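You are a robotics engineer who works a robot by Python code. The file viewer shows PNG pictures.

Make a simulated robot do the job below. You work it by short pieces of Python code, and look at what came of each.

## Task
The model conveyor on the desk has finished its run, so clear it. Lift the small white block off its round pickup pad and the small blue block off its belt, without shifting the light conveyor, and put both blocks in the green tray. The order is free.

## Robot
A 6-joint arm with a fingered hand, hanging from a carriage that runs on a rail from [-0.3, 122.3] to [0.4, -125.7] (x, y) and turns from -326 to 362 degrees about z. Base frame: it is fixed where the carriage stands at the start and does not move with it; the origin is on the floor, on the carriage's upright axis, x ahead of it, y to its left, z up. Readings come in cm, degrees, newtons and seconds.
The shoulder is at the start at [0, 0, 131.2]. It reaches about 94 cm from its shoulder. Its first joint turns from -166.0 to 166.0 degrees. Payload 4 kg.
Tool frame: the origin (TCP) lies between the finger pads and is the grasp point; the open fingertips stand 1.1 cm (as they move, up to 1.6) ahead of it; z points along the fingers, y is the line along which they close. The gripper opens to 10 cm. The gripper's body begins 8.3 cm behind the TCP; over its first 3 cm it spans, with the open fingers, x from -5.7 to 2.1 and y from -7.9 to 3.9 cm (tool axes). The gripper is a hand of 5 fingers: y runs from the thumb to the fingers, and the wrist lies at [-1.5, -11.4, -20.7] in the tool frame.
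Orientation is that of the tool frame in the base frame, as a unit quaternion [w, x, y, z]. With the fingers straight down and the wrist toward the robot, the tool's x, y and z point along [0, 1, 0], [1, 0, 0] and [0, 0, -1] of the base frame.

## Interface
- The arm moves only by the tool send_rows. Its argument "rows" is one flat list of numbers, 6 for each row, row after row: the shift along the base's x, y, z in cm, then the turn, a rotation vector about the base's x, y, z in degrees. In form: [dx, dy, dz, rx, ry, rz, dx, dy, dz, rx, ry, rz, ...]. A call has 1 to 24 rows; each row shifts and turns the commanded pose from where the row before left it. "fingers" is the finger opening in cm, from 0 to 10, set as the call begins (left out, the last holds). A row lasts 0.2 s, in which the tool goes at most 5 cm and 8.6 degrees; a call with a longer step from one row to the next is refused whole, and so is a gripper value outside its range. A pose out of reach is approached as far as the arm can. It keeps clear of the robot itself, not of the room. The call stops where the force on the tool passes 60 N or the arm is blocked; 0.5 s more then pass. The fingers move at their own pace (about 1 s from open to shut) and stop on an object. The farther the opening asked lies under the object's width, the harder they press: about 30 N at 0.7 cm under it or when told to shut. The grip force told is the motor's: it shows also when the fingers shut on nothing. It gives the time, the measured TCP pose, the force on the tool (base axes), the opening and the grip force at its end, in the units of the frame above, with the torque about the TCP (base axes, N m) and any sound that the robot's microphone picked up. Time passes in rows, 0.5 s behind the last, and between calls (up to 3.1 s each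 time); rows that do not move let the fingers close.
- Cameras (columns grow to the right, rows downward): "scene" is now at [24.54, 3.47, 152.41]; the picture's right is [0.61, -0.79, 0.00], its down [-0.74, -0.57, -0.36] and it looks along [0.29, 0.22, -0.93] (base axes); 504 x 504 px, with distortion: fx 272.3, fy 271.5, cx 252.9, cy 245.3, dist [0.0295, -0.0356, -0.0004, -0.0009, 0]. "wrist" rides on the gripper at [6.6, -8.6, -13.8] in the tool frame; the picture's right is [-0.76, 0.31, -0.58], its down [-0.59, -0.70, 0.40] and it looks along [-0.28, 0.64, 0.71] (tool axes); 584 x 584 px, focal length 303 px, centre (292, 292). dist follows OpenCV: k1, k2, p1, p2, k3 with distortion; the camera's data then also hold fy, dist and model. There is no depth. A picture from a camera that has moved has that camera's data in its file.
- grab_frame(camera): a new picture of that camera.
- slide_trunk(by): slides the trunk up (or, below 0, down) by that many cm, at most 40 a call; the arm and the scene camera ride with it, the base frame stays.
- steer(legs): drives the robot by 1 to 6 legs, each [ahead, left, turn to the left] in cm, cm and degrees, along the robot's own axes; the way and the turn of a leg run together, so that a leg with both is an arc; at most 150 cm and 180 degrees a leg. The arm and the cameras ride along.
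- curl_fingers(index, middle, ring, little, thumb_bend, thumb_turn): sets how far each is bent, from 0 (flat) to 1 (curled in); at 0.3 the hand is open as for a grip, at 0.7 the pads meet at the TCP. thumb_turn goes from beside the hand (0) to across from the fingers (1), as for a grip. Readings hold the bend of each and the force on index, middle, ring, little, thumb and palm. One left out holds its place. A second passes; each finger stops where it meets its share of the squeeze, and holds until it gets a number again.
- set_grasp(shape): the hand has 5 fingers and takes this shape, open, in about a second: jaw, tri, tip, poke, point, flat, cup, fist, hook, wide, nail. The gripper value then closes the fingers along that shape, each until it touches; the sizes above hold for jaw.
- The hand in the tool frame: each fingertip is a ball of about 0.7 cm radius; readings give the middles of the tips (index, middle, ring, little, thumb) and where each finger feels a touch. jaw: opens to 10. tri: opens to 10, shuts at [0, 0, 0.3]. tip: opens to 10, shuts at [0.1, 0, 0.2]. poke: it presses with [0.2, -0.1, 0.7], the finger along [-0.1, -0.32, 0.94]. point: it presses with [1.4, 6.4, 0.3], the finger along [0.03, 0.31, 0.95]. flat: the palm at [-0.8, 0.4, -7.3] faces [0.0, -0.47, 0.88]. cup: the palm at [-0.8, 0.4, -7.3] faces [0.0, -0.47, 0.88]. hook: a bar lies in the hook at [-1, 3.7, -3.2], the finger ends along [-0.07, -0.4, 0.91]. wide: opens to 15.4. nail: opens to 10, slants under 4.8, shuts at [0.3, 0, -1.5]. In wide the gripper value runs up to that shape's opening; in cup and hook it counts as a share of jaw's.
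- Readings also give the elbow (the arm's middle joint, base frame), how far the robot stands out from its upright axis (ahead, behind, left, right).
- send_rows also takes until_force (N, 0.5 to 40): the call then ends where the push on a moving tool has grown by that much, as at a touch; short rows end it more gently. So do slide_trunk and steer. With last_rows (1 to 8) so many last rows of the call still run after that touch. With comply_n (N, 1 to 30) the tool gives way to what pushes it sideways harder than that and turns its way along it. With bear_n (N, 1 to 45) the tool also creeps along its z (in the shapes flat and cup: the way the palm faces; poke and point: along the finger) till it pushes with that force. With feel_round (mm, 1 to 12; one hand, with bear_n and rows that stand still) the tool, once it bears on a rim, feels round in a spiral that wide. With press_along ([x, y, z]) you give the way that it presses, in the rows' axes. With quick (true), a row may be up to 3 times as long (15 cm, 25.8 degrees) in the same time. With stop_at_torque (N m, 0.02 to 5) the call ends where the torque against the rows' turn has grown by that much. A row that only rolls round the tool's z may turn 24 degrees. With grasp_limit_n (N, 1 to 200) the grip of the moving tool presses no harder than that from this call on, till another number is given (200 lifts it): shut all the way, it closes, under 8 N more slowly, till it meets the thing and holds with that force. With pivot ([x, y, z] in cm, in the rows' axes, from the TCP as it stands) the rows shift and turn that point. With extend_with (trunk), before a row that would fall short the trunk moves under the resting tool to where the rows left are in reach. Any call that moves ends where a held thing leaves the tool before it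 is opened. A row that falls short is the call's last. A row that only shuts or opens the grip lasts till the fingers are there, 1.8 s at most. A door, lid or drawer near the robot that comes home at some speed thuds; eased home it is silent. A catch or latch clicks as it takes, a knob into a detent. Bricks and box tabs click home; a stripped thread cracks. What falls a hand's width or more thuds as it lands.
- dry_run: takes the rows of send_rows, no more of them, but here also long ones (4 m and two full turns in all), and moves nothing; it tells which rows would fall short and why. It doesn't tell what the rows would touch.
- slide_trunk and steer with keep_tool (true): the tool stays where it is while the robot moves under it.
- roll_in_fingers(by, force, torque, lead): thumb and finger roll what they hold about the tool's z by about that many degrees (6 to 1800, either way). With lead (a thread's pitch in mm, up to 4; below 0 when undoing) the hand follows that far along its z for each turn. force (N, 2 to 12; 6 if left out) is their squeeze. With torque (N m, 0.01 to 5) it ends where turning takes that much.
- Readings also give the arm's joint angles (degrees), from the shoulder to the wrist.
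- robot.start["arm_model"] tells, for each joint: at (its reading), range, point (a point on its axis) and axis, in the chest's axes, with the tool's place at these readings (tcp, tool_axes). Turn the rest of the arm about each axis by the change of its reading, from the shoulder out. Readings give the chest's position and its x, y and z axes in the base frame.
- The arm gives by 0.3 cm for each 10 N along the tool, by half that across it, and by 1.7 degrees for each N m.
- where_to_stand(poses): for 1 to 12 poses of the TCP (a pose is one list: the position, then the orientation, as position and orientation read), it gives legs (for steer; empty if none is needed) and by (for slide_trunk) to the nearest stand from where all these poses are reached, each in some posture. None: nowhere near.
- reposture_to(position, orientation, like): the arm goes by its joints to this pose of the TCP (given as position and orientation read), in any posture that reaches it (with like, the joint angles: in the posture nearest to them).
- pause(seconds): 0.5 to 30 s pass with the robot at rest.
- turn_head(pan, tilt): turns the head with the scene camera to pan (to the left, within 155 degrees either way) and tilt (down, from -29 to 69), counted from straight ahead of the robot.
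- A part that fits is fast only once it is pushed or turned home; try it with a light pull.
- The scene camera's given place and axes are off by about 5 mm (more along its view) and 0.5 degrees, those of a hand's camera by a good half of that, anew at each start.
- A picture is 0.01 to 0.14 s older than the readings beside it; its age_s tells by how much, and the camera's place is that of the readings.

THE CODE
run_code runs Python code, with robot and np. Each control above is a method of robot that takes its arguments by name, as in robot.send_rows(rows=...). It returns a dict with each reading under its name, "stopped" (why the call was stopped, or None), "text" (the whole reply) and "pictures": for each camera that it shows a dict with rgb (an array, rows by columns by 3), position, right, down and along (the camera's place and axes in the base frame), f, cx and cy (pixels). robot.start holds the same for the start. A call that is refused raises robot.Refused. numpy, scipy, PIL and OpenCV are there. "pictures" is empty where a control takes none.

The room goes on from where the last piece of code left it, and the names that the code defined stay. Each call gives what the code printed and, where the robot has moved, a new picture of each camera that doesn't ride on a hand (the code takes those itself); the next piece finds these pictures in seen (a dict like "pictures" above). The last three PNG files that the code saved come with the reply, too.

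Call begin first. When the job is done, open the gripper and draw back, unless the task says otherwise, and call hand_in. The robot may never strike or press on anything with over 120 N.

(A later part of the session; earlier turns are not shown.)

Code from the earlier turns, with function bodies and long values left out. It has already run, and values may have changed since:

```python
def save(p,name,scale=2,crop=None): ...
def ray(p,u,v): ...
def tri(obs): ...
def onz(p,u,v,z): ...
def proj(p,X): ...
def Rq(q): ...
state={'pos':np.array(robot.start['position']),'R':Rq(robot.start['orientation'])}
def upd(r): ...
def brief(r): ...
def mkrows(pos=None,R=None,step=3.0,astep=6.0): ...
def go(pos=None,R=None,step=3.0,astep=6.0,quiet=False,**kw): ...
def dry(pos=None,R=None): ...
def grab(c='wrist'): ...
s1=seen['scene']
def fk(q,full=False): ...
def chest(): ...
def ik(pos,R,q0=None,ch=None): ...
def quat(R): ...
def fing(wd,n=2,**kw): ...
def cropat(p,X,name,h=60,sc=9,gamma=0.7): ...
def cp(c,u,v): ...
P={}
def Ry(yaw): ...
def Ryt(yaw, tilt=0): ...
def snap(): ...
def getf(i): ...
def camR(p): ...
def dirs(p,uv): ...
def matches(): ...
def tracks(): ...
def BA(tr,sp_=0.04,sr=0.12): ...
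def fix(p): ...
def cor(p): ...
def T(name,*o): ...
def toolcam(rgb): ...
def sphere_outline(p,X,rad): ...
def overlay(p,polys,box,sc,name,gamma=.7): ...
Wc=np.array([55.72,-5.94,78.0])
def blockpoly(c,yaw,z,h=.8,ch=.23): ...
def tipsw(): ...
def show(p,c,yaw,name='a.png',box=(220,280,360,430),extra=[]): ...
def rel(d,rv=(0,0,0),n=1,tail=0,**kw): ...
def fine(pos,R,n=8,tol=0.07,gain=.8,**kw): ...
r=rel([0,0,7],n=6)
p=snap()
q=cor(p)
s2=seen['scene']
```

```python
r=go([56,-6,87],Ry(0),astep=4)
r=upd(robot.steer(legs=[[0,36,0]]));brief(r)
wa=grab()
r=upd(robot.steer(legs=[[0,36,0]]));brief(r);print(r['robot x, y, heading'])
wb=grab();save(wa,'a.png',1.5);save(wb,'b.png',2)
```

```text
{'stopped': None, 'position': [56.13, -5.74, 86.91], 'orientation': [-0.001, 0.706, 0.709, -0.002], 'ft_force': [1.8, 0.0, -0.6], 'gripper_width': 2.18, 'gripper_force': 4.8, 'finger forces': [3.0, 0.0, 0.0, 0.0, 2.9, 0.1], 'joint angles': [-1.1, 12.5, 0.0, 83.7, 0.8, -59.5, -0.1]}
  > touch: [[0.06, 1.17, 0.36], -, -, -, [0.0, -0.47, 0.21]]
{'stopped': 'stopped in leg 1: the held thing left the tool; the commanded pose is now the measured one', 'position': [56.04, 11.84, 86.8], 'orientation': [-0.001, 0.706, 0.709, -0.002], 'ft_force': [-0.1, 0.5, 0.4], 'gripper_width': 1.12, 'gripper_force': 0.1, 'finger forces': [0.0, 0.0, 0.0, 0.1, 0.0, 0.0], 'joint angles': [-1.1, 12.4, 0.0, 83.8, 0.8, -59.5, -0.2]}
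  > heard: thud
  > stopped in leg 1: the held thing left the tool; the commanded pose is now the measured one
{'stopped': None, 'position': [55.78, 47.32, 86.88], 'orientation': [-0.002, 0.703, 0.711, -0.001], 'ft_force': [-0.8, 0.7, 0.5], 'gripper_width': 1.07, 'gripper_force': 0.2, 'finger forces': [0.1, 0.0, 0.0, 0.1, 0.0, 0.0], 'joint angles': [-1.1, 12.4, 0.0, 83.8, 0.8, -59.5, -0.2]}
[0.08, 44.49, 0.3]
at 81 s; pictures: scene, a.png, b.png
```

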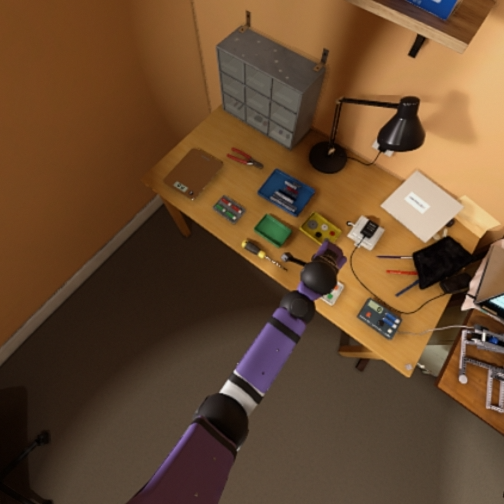

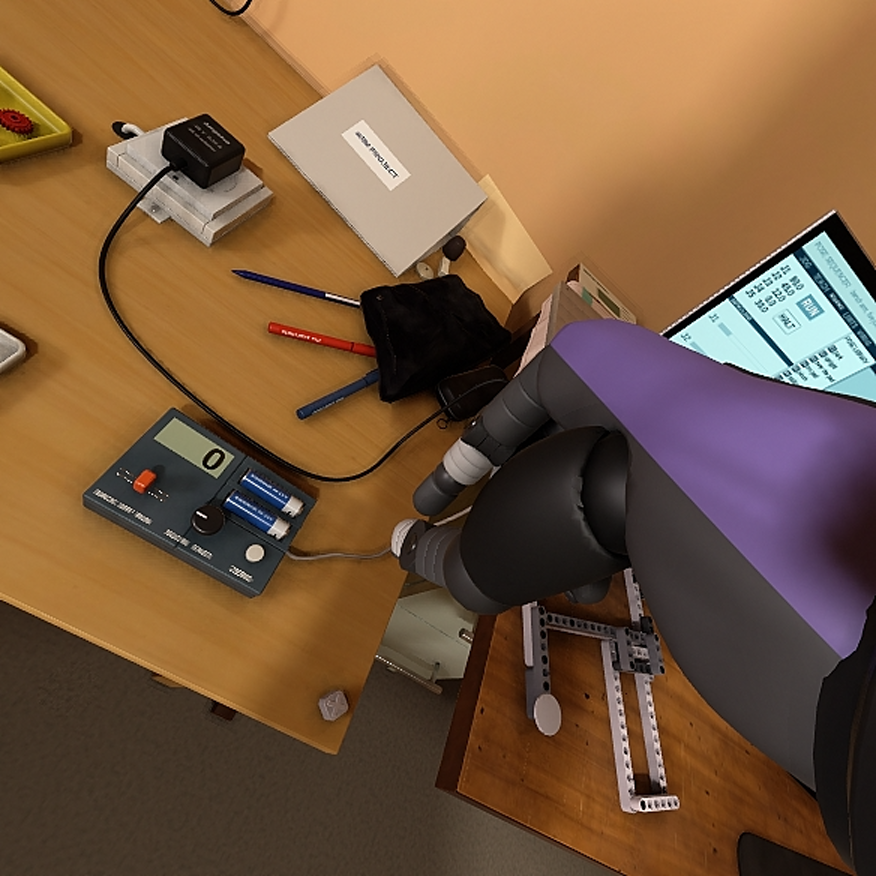

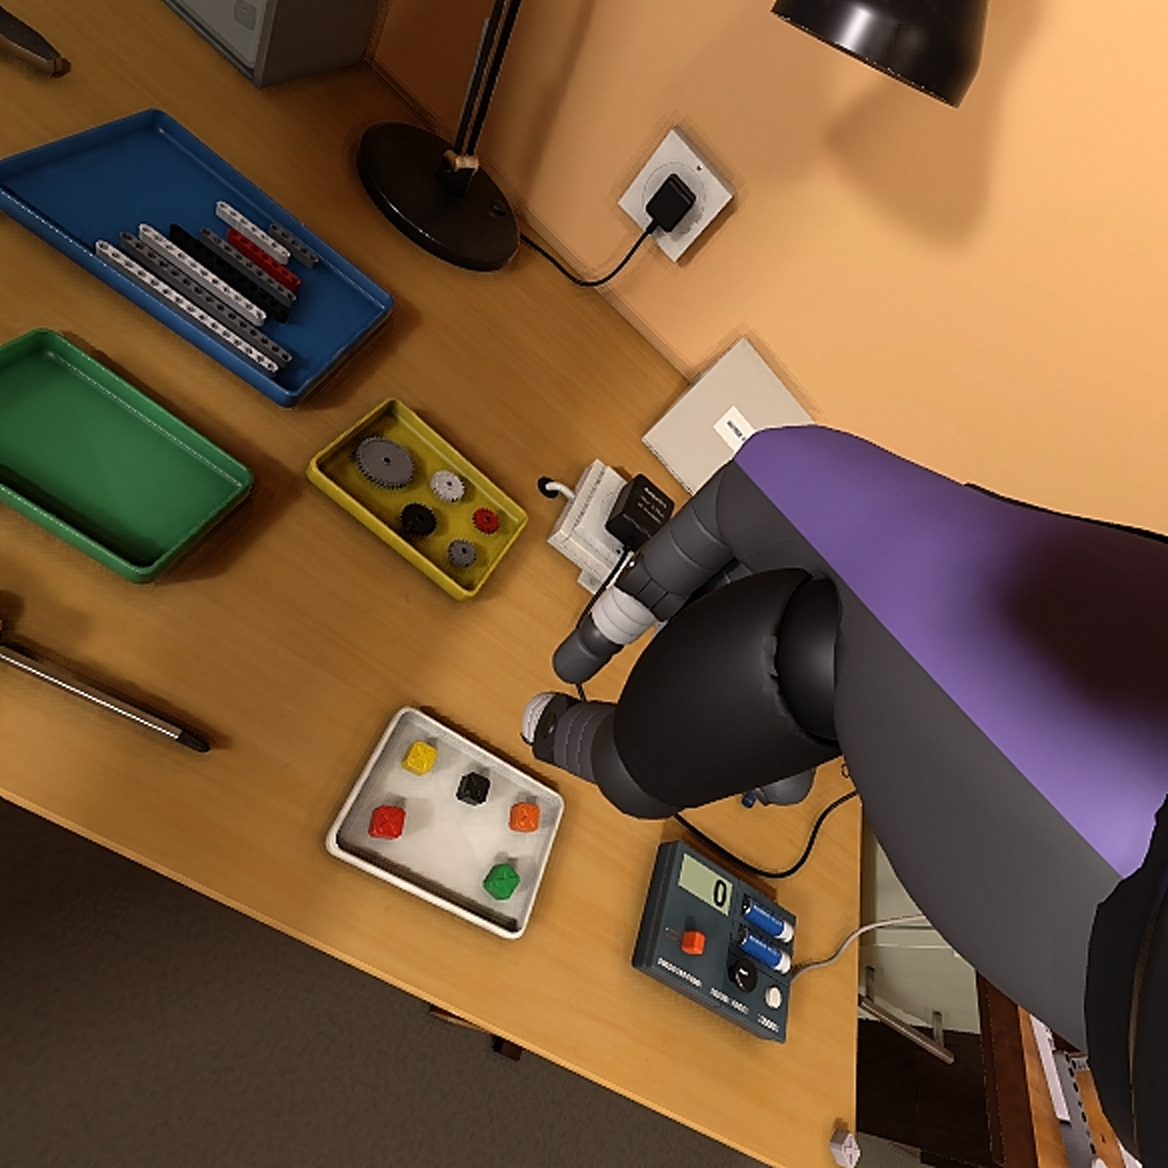

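```python
print(tri([(fix(wa),222,468.5),(fix(wb),423,574)]))
print('corner',onz(fix(wa),337/1.5,753/1.5,64.3))
print('red block',onz(fix(wb),193.5,411,65.5))
for uv in ((44,328),(254,478),(145,582)): print('tray corner',onz(fix(wb),uv[0]/2,uv[1]/2,66.5))
r=upd(robot.steer(legs=[[0,-37,0]]));brief(r);print(r['robot x, y, heading'])
r=upd(robot.slide_trunk(by=-10));brief(r)
r=fing(3.5,4)
wc_=snap();save(wc_,'a.png',2)
```

```text
(array([52.57,  3.02, 64.62]), [0.01, 0.01])
corner [49.96  1.05 64.3 ]
red block [55.98 44.59 65.5 ]
tray corner [68.41 74.33 66.5 ]
tray corner [68.36 61.94 66.5 ]
tray corner [59.79 61.7  66.5 ]
{'stopped': None, 'position': [56.08, 9.95, 86.86], 'orientation': [-0.002, 0.706, 0.708, -0.001], 'ft_force': [-0.5, -0.6, 0.4], 'gripper_width': 1.22, 'gripper_force': 0.0, 'finger forces': [0.1, 0.0, 0.0, 0.0, 0.0, 0.1], 'joint angles': [-1.1, 12.4, 0.0, 83.8, 0.8, -59.5, -0.2]}
[0.16, 7.93, -0.2]
{'stopped': None, 'position': [55.98, 9.94, 76.88], 'orientation': [-0.002, 0.706, 0.708, -0.001], 'ft_force': [-0.2, 0.8, -0.3], 'gripper_width': 0.65, 'gripper_force': 0.0, 'finger forces': [0.0, 0.0, 0.1, 0.1, 0.0, 0.0], 'joint angles': [-1.1, 12.5, 0.0, 83.9, 0.8, -59.6, -0.2]}
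at 90 s; pictures: scene, a.png
```

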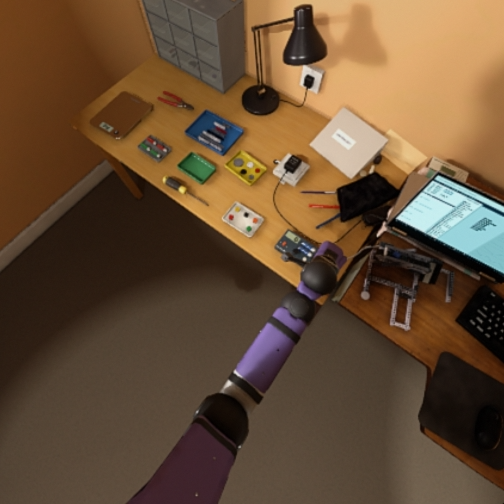

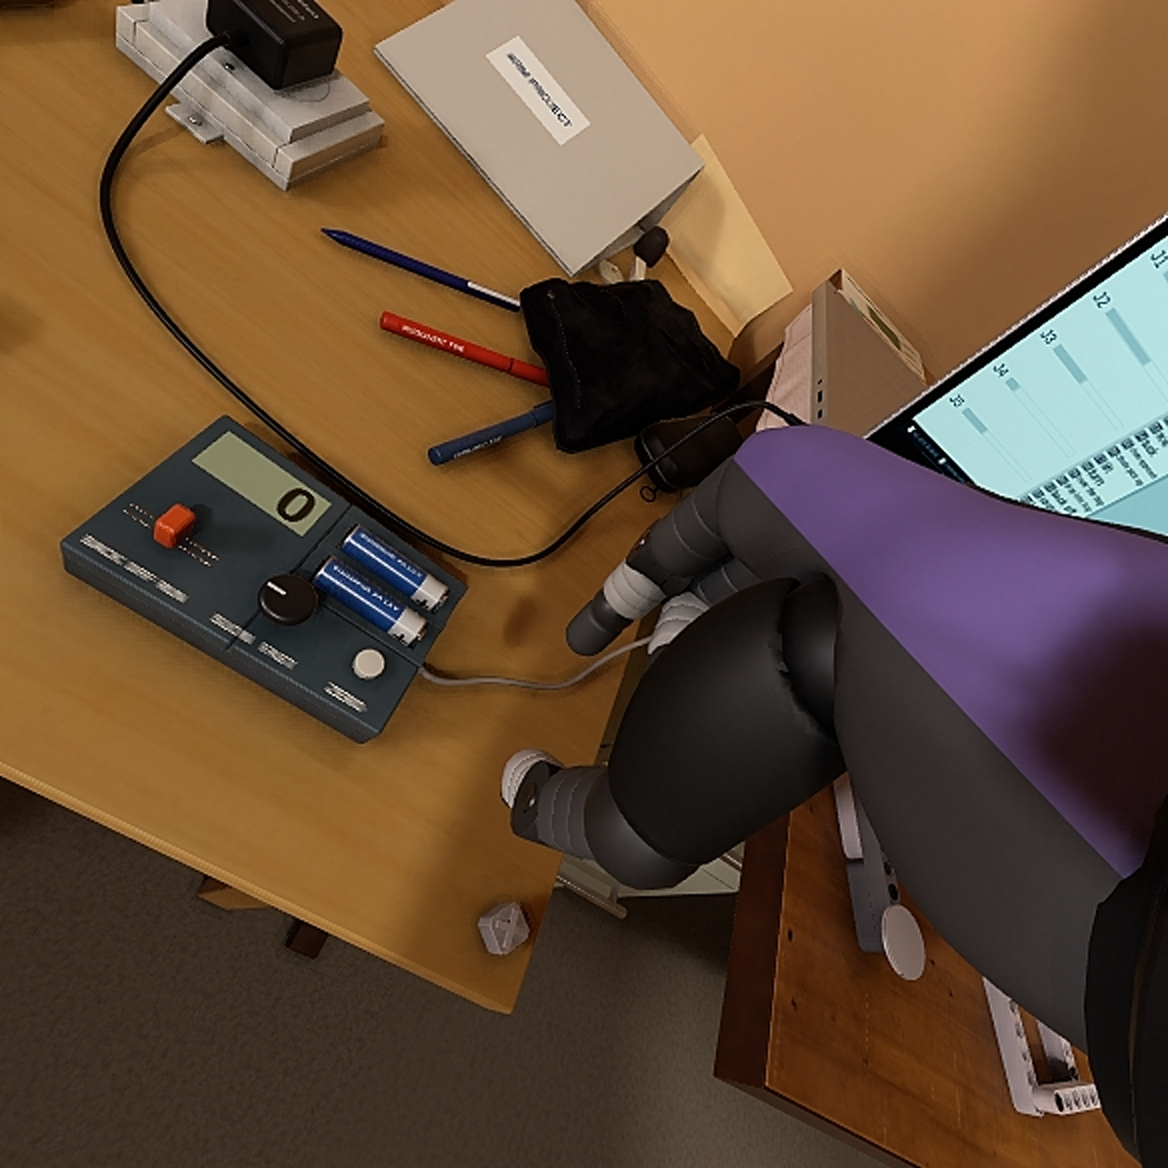

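```python
go([48,8,74],Ry(0),step=2,quiet=True);wd_=snap()
go([52,6.5,78],Ry(0),step=2,quiet=True)
go([54,-1,84],Ry(0),step=2,quiet=True);we_=snap()
W2=[52.57,3.02,64.62]
d1=cropat(wc_,W2,'a.png',50,10,.8);d2=cropat(wd_,W2,'b.png',50,10,.8);d3=cropat(we_,W2,'c.png',50,10,.8)
```

```text
a.png origin 204 414 scale 10
b.png origin 234 314 scale 10
c.png origin 83 343 scale 10
at 95 s; pictures: scene, a.png, b.png, c.png
```

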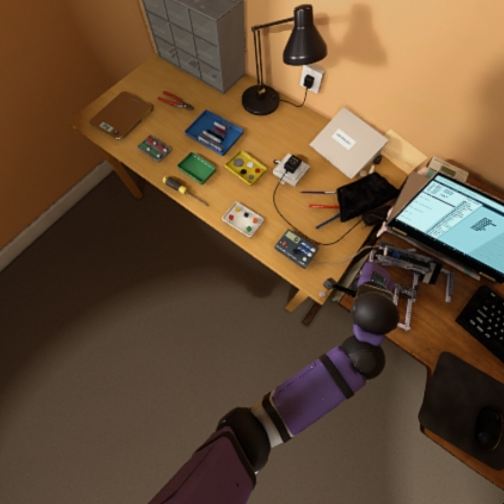

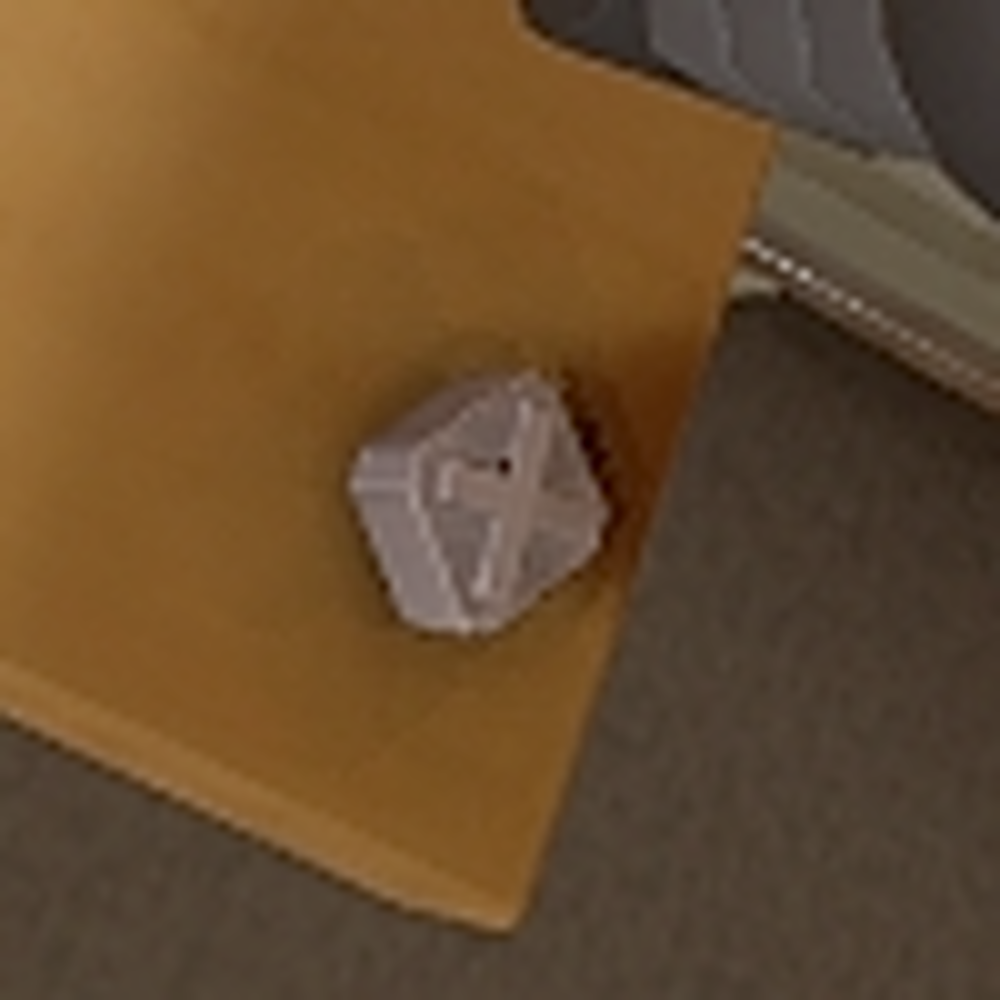

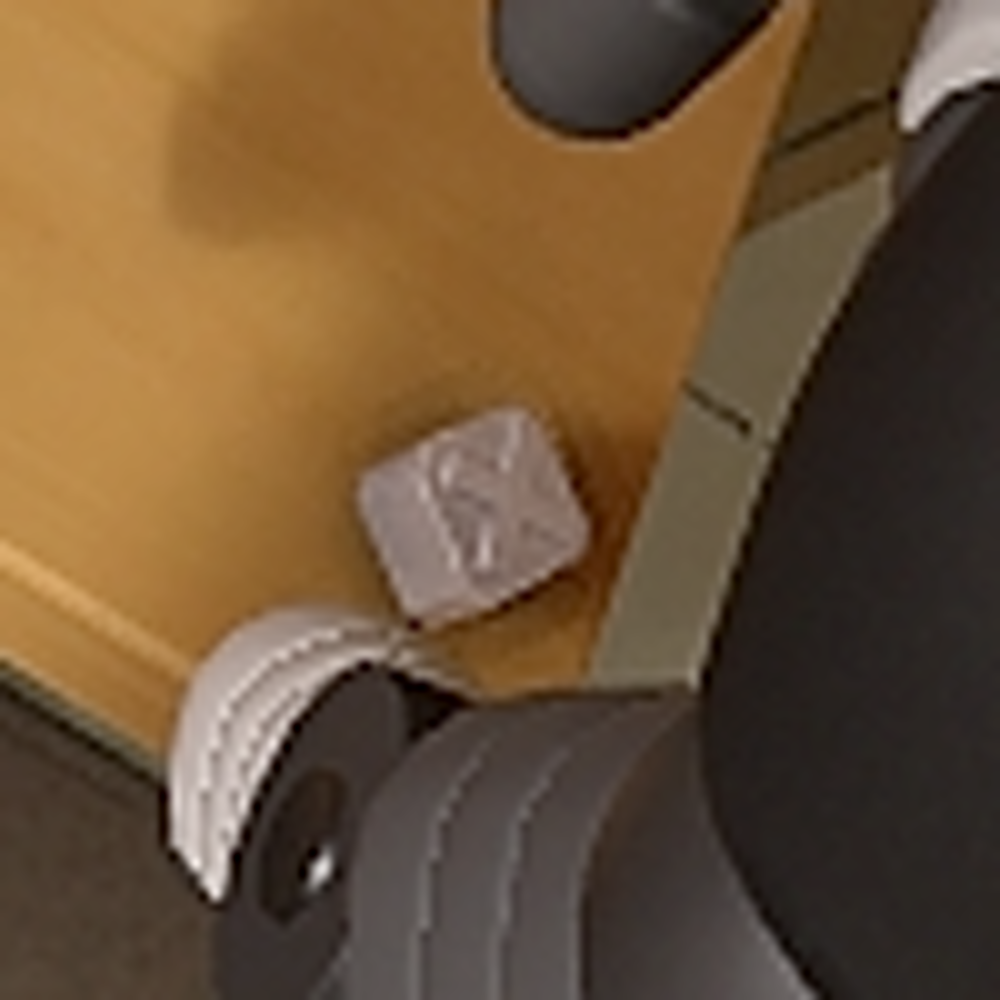

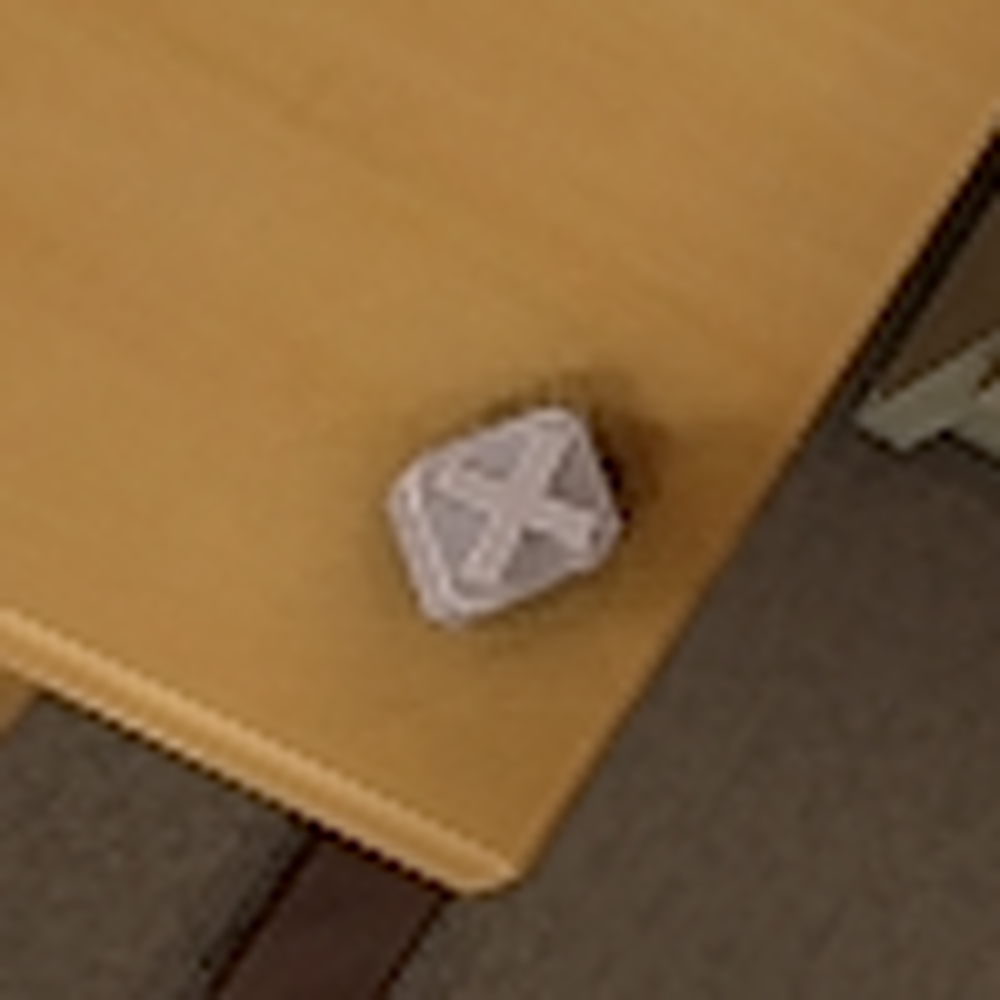

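```python
T('wc',(d1,520,500),(d2,512,497),(d3,516,505))
T('L',(d1,415,470),(d2,425,472),(d3,412,478))
T('Tp',(d1,533,372),(d2,520,410),(d3,560,410))
T('R',(d1,608,525),(d2,590,530),(d3,620,535))
T('Bt',(d1,480,628),(d2,480,598),(d3,465,612))
T('Lb',(d1,355,478),(d2,362,490))
T('corner',(d1,515,915),(d3,512,872))
zz=63.7
for c,uv in ((d1,(778,130)),(d1,(610,650)),(d2,(810,10)),(d2,(588,680)),(d3,(995,130)),(d3,(700,595))):
    p,u,v=cp(c,*uv);print(onz(fix(p),u,v,zz))
print('right desk corner',onz(fix(wc_),765/2,1088/2,75.0),onz(fix(wc_),790/2,820/2,75.0))
save(we_,'a.png',2);save(wd_,'b.png',2)
```

```text
wc [52.58  2.74 64.86] [0.02, 0.02, 0.02]
L [52.41  3.63 64.65] [0.02, 0.04, 0.02]
Tp [53.56  2.88 64.59] [0.02, 0.01, 0.02]
R [52.79  1.77 64.75] [0.05, 0.04, 0.04]
Bt [51.64  2.56 64.62] [0.02, 0.03, 0.02]
Lb [52.32  3.76 63.84] [0.0, 0.0]
corner [50.07  0.71 63.5 ] [0.02, 0.02]
[56.73  0.81 63.7 ]
[52.09  0.76 63.7 ]
[60.63  0.79 63.7 ]
[52.04  0.71 63.7 ]
[58.51  0.65 63.7 ]
[52.92  0.64 63.7 ]
right desk corner [49.97 -1.88 75.  ] [58.41 -1.87 75.  ]
at 95 s; pictures: a.png, b.png
```

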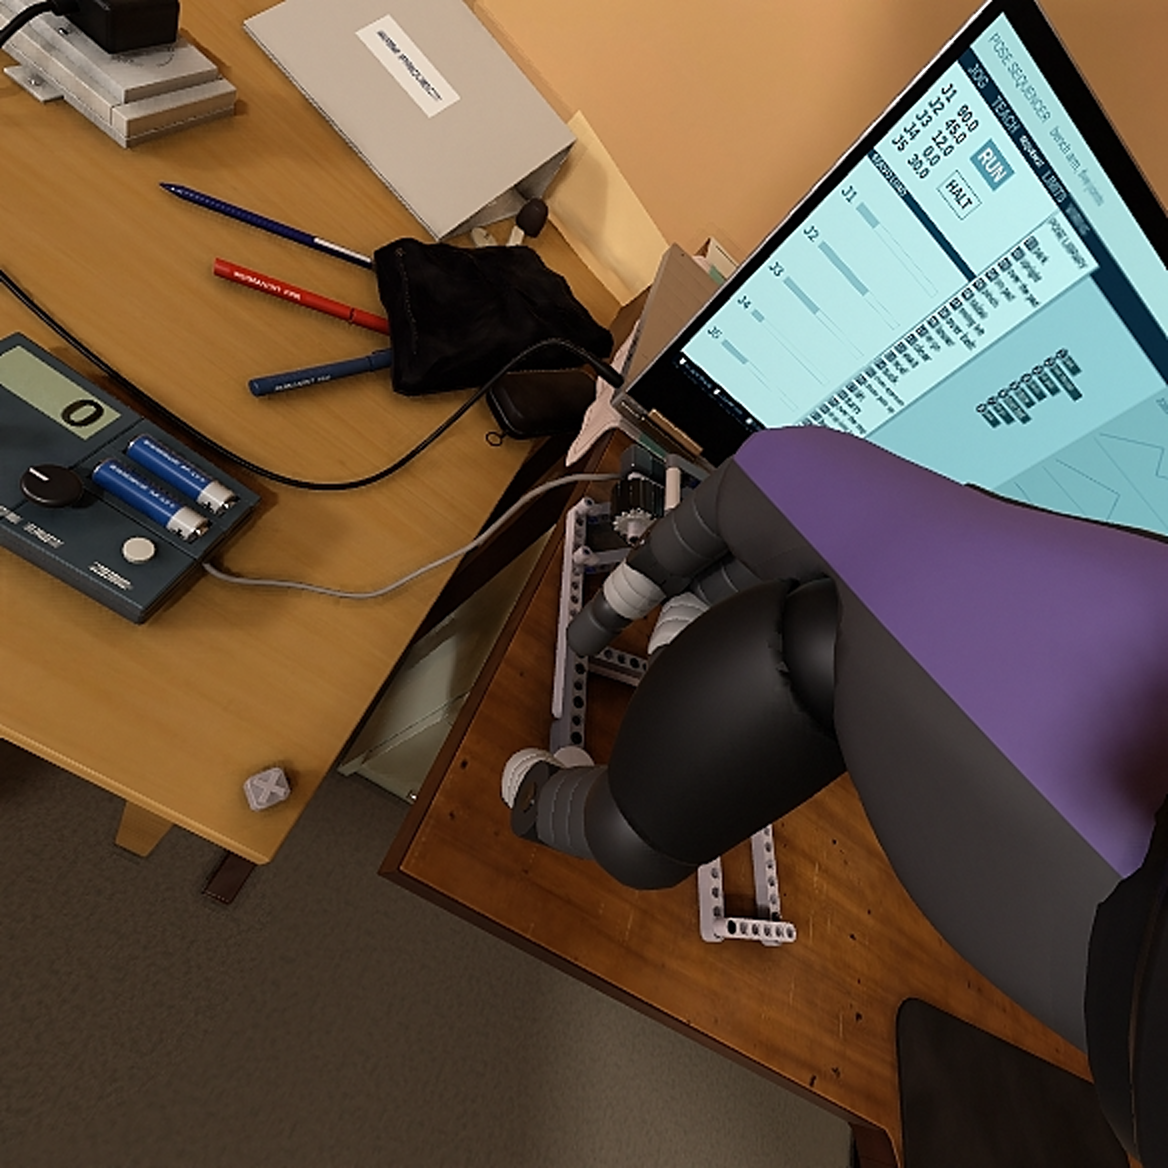

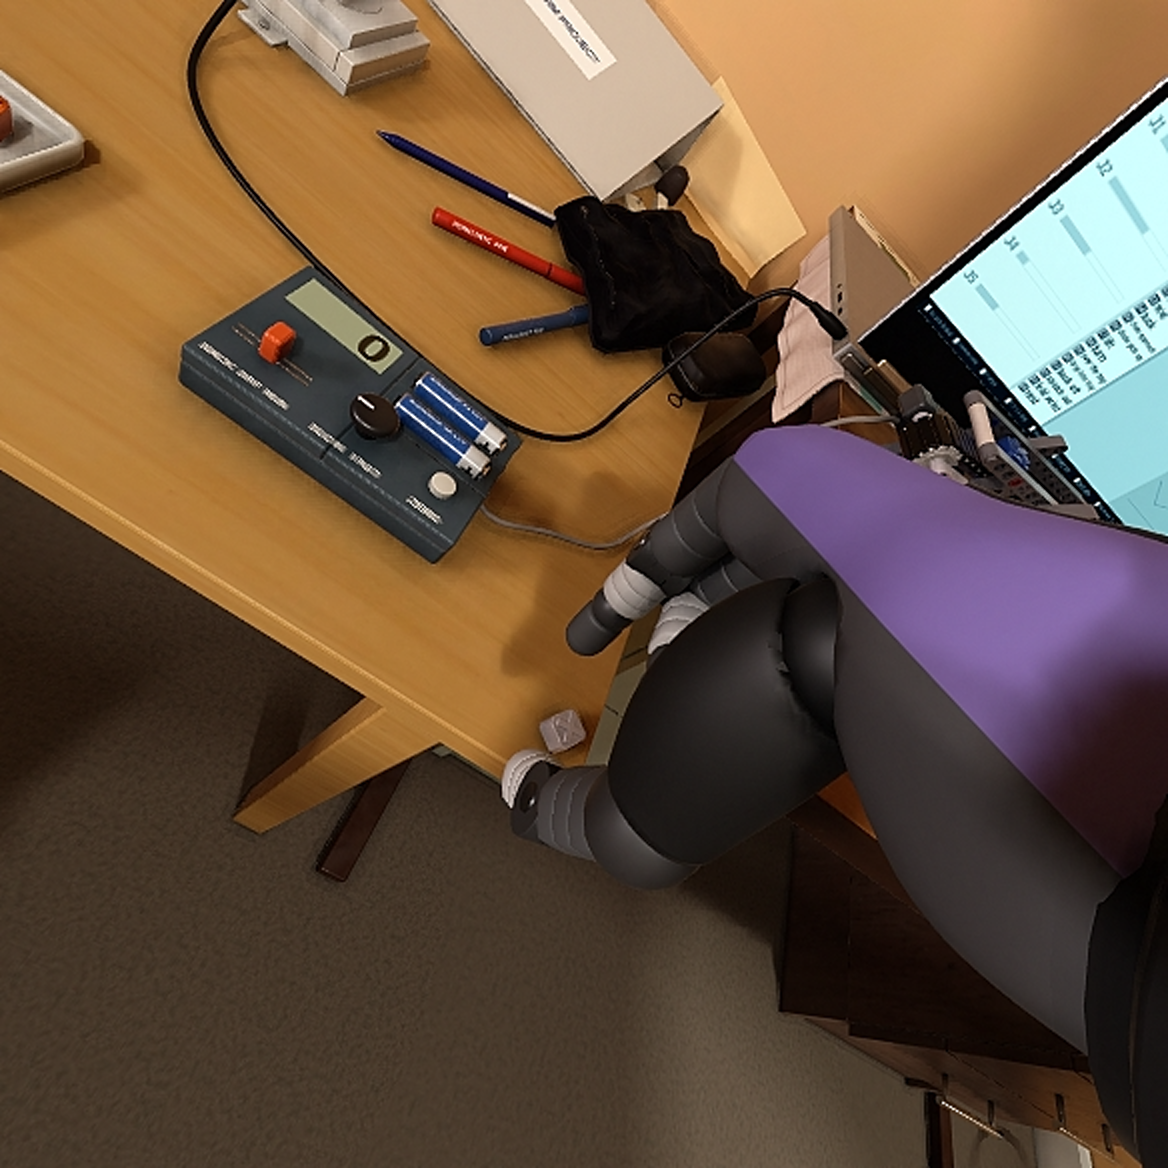

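```python
W2=np.array([52.59,2.73,64.72])
R2=Ryt(-34.5,-30);print(R2.as_matrix().round(2))
for cy in (8,20,30):
  for cz in (133,125):
    print(cy,cz,[ik(p,R2,[0,20,0,60,30,-50,0],(np.array([0,cy,cz]),np.eye(3))) for p in (W2,W2+[3,6,8])])
box=np.array([(x,y,z) for x in (-5.8,2.4) for y in (-7.9,3.9) for z in (-12.7,-8.3,-5)])
print((R2.apply(box)+W2).round(1))
```

```text
[[ 0.49  0.82 -0.28]
 [ 0.71 -0.57 -0.41]
 [-0.5   0.   -0.87]]
8 133 [(array([-16.8,  40.5,   0. ,   8.2,  52.2, -27.7,   6.2]), 1.94), (array([-23.1,  49.3,   0. ,   5.3,  60.2, -34.6,   2. ]), 0.9)]
8 125 [(array([-18.7,  33.6,   0. ,  36.9,  69.5, -39.7, -18.2]), 0.0), (array([-24.3,  42.7,   0. ,  35.8,  81.4, -43.1, -28. ]), 0.0)]
20 133 [(array([ -2.3,  39.5,   0. ,  10. ,  45.7, -21.2,  -2. ]), 1.03), (array([-10.6,  38.1,   0. ,  28.8,  60.4, -35.5, -15.7]), 0.0)]
20 125 [(array([ -4.1,  28.4,   0. ,  47.2,  60.7, -38. , -26.4]), 0.0), (array([-11.5,  34.8,   0. ,  51.9,  76.5, -43.1, -39.4]), 0.0)]
30 133 [(array([ 10.5,  39.9,   0. ,  11.1,  37.9, -16.5,  -9.3]), 1.54), (array([  1.3,  36.1,   0. ,  33.6,  52.6, -33.4, -21.4]), 0.0)]
30 125 [(array([  8.6,  29.7,   0. ,  45.6,  49.5, -35.2, -28.3]), 0.0), (array([  0.2,  33. ,   0. ,  55.4,  66.5, -43.1, -41.8]), 0.0)]
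[[46.8  8.3 78.6]
 [45.6  6.5 74.8]
 [44.7  5.1 72. ]
 [56.6  1.6 78.6]
 [55.3 -0.2 74.8]
 [54.4 -1.6 72. ]
 [50.9 14.2 74.5]
 [49.6 12.3 70.7]
 [48.7 11.  67.9]
 [60.6  7.5 74.5]
 [59.3  5.7 70.7]
 [58.4  4.3 67.9]]
at 95 s; pictures: none, as the robot has not moved
```

```python
go([54,5,86],Ry(0),step=2,quiet=True)
r=upd(robot.steer(legs=[[0,15,0]]));print(r['robot x, y, heading'],r['position'])
r=upd(robot.slide_trunk(by=-9));brief(r)
dry([55,12,74],R2)
r=go([55,12,74],R2,step=1.5,astep=4)
zt=R2.apply([0,0,1])
r=fing(3.0,3)
r=go(W2-zt*6+[0,1,0],R2,step=1,until_force=3)
p=snap();save(p,'b.png',2);show(p,W2,-34.5,box=(160,280,360,480))
```

```text
[-0.27, 22.76, -0.1] [54.34, 19.66, 85.82]
{'stopped': None, 'position': [54.28, 19.9, 76.95], 'orientation': [0.002, 0.706, 0.708, 0.004], 'ft_force': [0.4, -0.3, 0.6], 'gripper_width': 3.66, 'gripper_force': 0.1, 'finger forces': [0.0, 0.0, 0.0, 0.0, 0.1, 0.0], 'joint angles': [9.9, 12.6, 0.0, 99.7, -23.8, -74.1, 14.9]}
every row is in reach
fingertips at the last pose, as now bent (base frame): [[56.9, 10.4, 73.6], [54.5, 13.3, 77.0], [53.6, 12.8, 78.6], [53.4, 12.4, 79.8], [52.8, 13.2, 73.6]]
{'stopped': None, 'position': [55.03, 11.7, 73.65], 'orientation': [0.121, 0.854, 0.45, -0.23], 'ft_force': [-0.8, 0.4, -0.2], 'gripper_width': 3.66, 'gripper_force': 0.1, 'finger forces': [0.1, 0.0, 0.0, 0.0, 0.0, 0.0], 'joint angles': [-12.4, 34.2, 0.0, 56.8, 81.1, -43.9, -45.3]}
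{'stopped': None, 'position': [54.49, 6.34, 70.16], 'orientation': [0.121, 0.854, 0.45, -0.23], 'ft_force': [-0.7, 0.5, 0.0], 'gripper_width': 3.18, 'gripper_force': 0.1, 'finger forces': [0.0, 0.0, 0.0, 0.0, 0.0, 0.1], 'joint angles': [-6.0, 31.1, 0.0, 55.1, 70.4, -42.6, -39.0]}
at 107 s; pictures: scene, b.png, a.png
```

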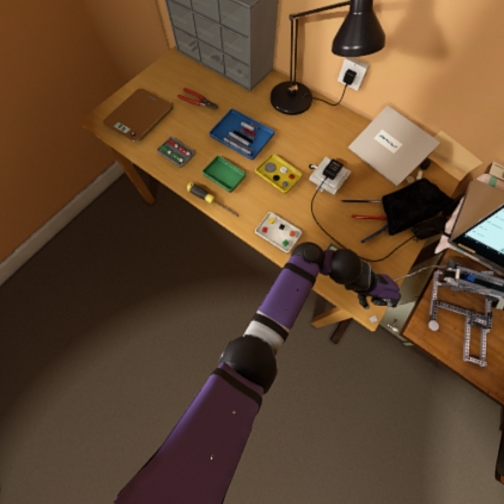

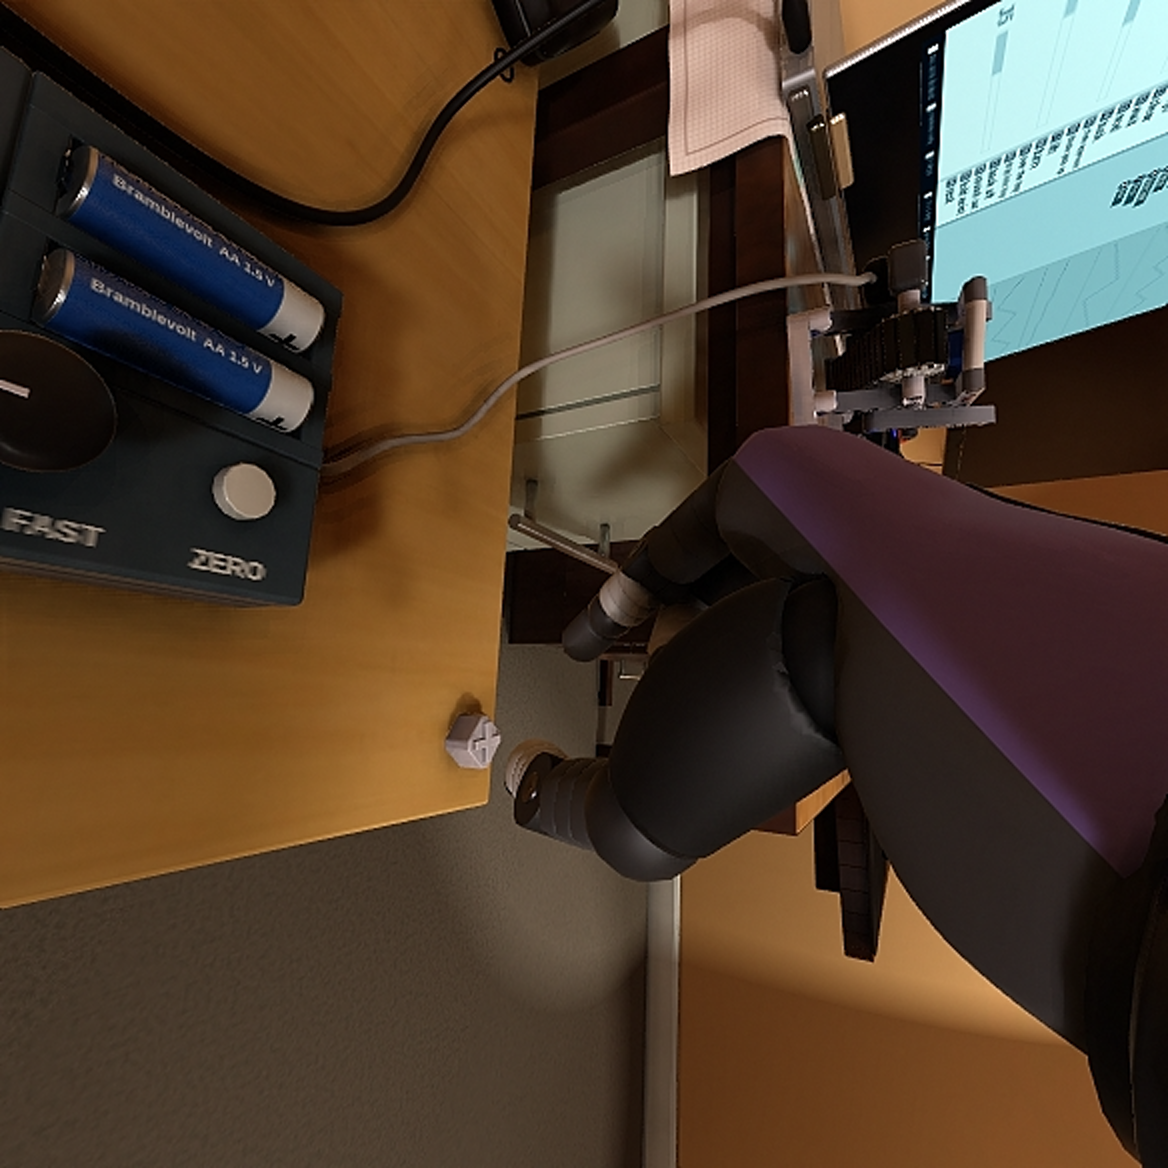

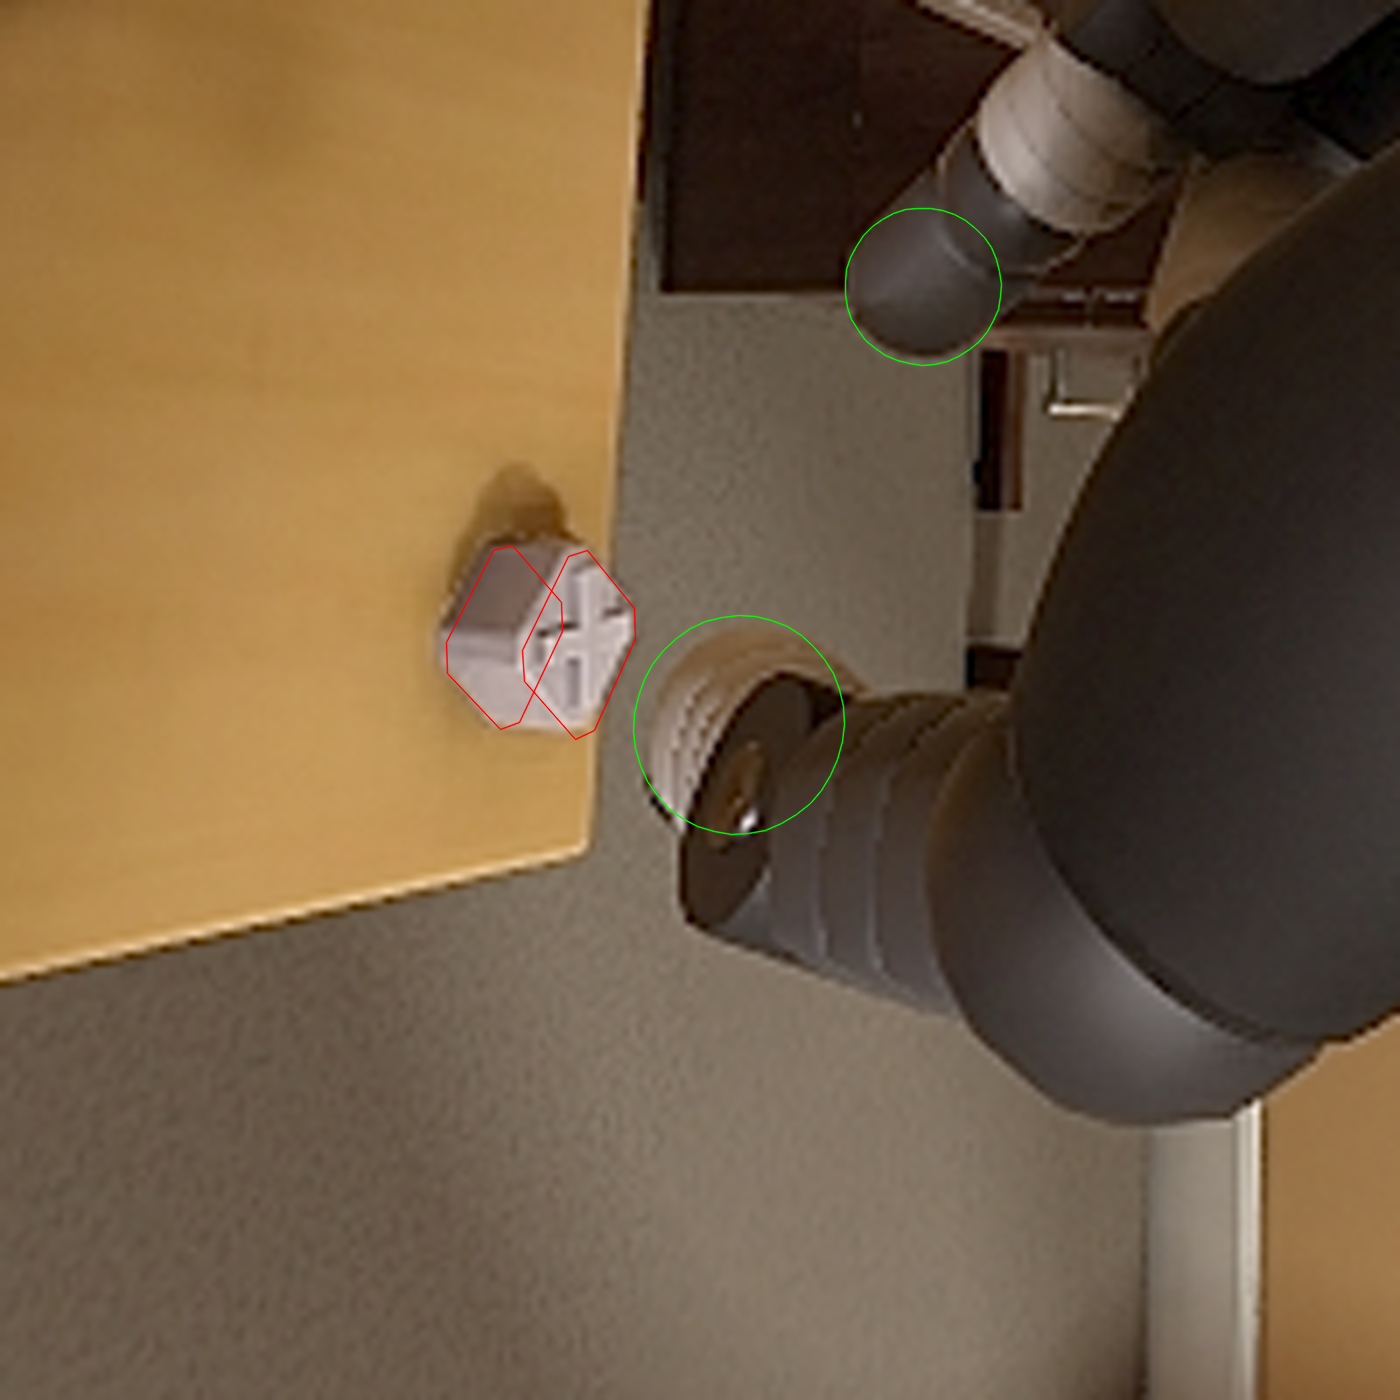

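```python
W2=np.array([52.66,2.72,64.72])
pc=np.array([0.05,0.05,0.3])
def tcp_for(X,R): return np.array(X)-R.apply(pc)
tg=tcp_for([W2[0],W2[1],66.3],R2)
r=go(tg,R2,step=.6,until_force=3)
fine(tg,R2)
r=rel([0,0,-1.4],n=5,until_force=2.5);brief(r)
p=snap();show(p,W2,-34.5);print(tipsw())
```

```text
{'stopped': None, 'position': [52.37, 2.76, 66.55], 'orientation': [0.12, 0.856, 0.449, -0.228], 'ft_force': [0.6, 0.1, -0.5], 'gripper_width': 3.18, 'gripper_force': 0.0, 'finger forces': [0.0, 0.0, 0.0, 0.0, 0.0, 0.0], 'joint angles': [-1.2, 27.2, 0.0, 54.9, 62.5, -40.6, -33.8]}
{'stopped': None, 'position': [52.72, 2.84, 66.52], 'orientation': [0.121, 0.856, 0.448, -0.229], 'ft_force': [-0.7, 0.7, 0.2], 'gripper_width': 3.18, 'gripper_force': 0.1, 'finger forces': [0.0, 0.1, 0.1, 0.0, 0.0, 0.0], 'joint angles': [-1.3, 27.8, 0.0, 53.7, 62.2, -40.3, -33.2]}
{'stopped': None, 'position': [52.78, 2.94, 65.13], 'orientation': [0.121, 0.856, 0.448, -0.229], 'ft_force': [0.2, 0.0, 0.1], 'gripper_width': 3.18, 'gripper_force': 0.1, 'finger forces': [0.0, 0.0, 0.0, 0.0, 0.0, 0.0], 'joint angles': [-1.3, 28.2, 0.0, 50.1, 59.8, -38.8, -29.6]}
(array([54.47550989,  1.53023522, 64.85522841]), array([50.89763379,  4.05707483, 64.7913207 ]))
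at 113 s; pictures: scene, a.png
```

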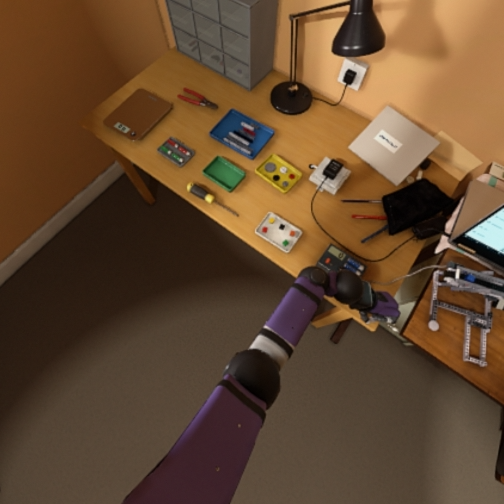

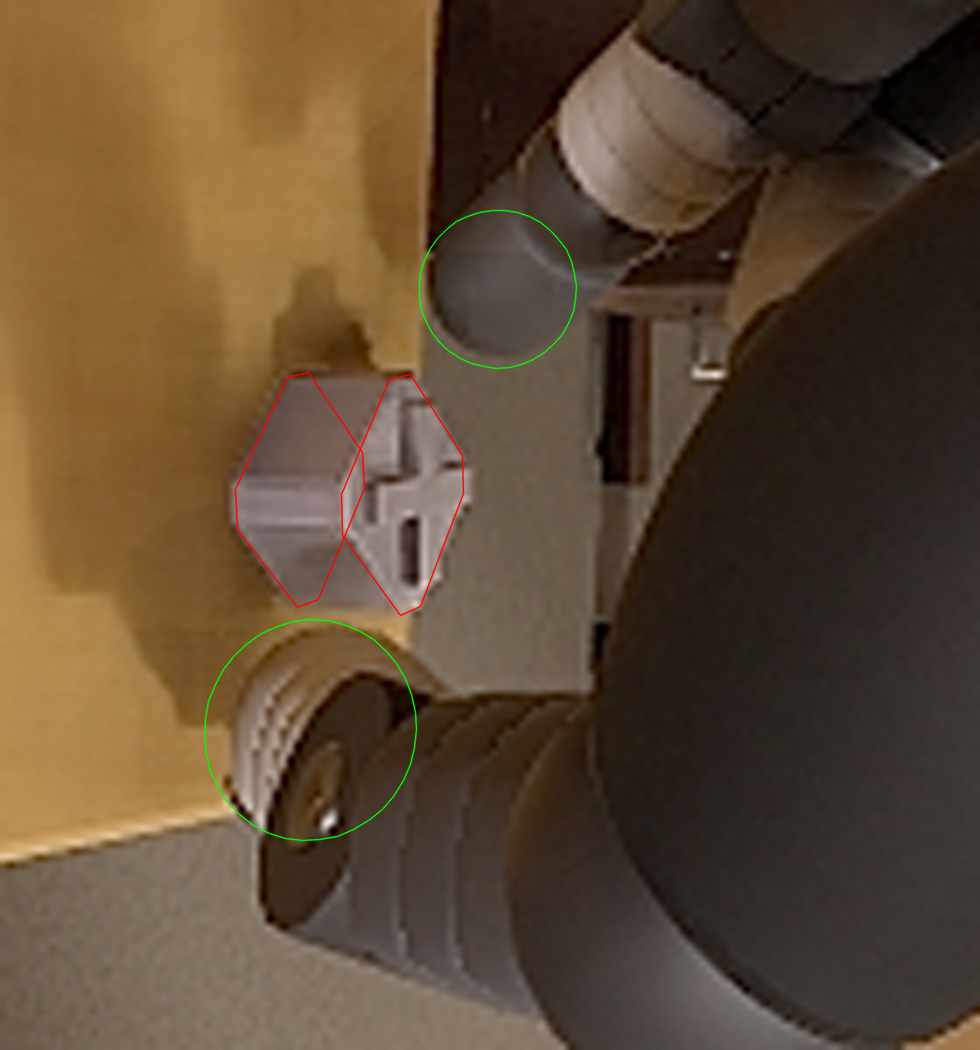

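```python
def touchdown(d=(0,0,-.12),n=10,thr=0.35):
    for i in range(n):
        r=rel(d,until_force=3)
        ff=r['finger forces'];print(r['position'],ff,r['ft_force'],r.get('touch'),r['stopped'])
        if max(ff)>thr or r['stopped']: break
    return r
r=touchdown();print(tipsw())
```

```text
[52.76, 2.95, 65.12] [0.0, 0.0, 0.1, 0.1, 0.0, 0.0] [0.7, 0.9, 0.6] None None
[52.64, 2.86, 64.96] [0.0, 0.0, 0.1, 0.0, 0.0, 0.1] [0.6, 0.3, -1.4] None None
[52.84, 2.97, 64.78] [0.0, 0.0, 0.0, 0.0, 0.3, 0.1] [-0.3, 0.7, -0.2] None None
[52.89, 3.0, 64.75] [0.0, 0.0, 0.0, 0.0, 1.7, 0.0] [-0.1, 0.3, 1.6] [None, None, None, None, [0.3, -2.53, 1.21]] None
(array([54.59550989,  1.58023522, 64.48522841]), array([50.87804765,  4.11622323, 64.49703078]))
at 115 s; pictures: scene
```

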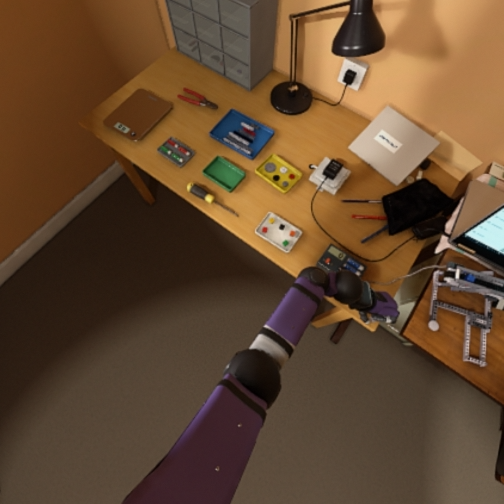

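```python
r=rel([-.06,-.08,.06]);brief(r)
r=fing(0.0,8,grasp_limit_n=6);print(r['text'])
p=grab();show(p,W2,-34.5);print(tipsw())
def touchw():
    return [None if t is None else (state['pos']+state['R'].apply(t)).round(2) for t in (state['r'].get('touch') or [])]
print(touchw())
```

```text
{'stopped': None, 'position': [52.58, 2.82, 64.85], 'orientation': [0.119, 0.856, 0.449, -0.228], 'ft_force': [0.2, -0.6, 1.2], 'gripper_width': 3.21, 'gripper_force': 0.0, 'finger forces': [0.1, 0.1, 0.0, 0.0, 0.6, 0.1], 'joint angles': [-1.1, 28.2, 0.0, 49.5, 59.3, -38.5, -28.9]}
  > touch: [-, -, -, -, [0.39, -2.53, 1.22]]
time_s: 118.1
position: [52.57, 2.82, 64.82]
orientation: [0.12, 0.856, 0.449, -0.228]
ft_force: [-0.5, -0.2, 0.2]
mean force: [-0.12, 0.18, 0.46]
torque: [-0.01, 0.01, -0.02]
gripper_width: 2.11
gripper_force: 3.1
shape: tip
bend: [0.63, 0.97, 0.98, 1.0, 0.66, 1.0]
finger forces: [2.3, 0.0, 0.0, 0.1, 2.4, 0.1]
fingertips: [[0.04, 1.6, 0.35], [-0.79, -1.49, -4.15], [-2.36, -1.74, -4.81], [-3.26, -1.74, -5.68], [-0.01, -1.12, 0.22]]
touch: [[0.06, 1.05, 0.32], -, -, -, [-0.01, -0.49, 0.25]]
joint angles: [-1.1, 28.2, 0.0, 49.5, 59.2, -38.4, -28.8]
elbow: [20.7, 22.67, 93.38]
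joints allow a turn about the tool's z of: [10.0, -90.0]
trunk travel left (down, up): [-35.5, 24.5]
robot x, y, heading: [-0.04, 22.45, -0.4]
stands out: [59.2, 9.4, 10.8, 22.9]
chest position: [-0.0, 22.68, 124.38]
chest axes: [[1.0, -0.0047, 0.0], [0.0047, 1.0, 0.0], [0.0, 0.0, 1.0]]
head pan, tilt: [37.4, 68.8]
(array([53.80740107,  1.79578238, 64.49763863]), array([51.5813936 ,  3.35919636, 64.63338633]))
[array([53.37,  2.13, 64.51]), None, None, None, array([52.09,  2.99, 64.61])]
at 118 s; pictures: scene, a.png
```

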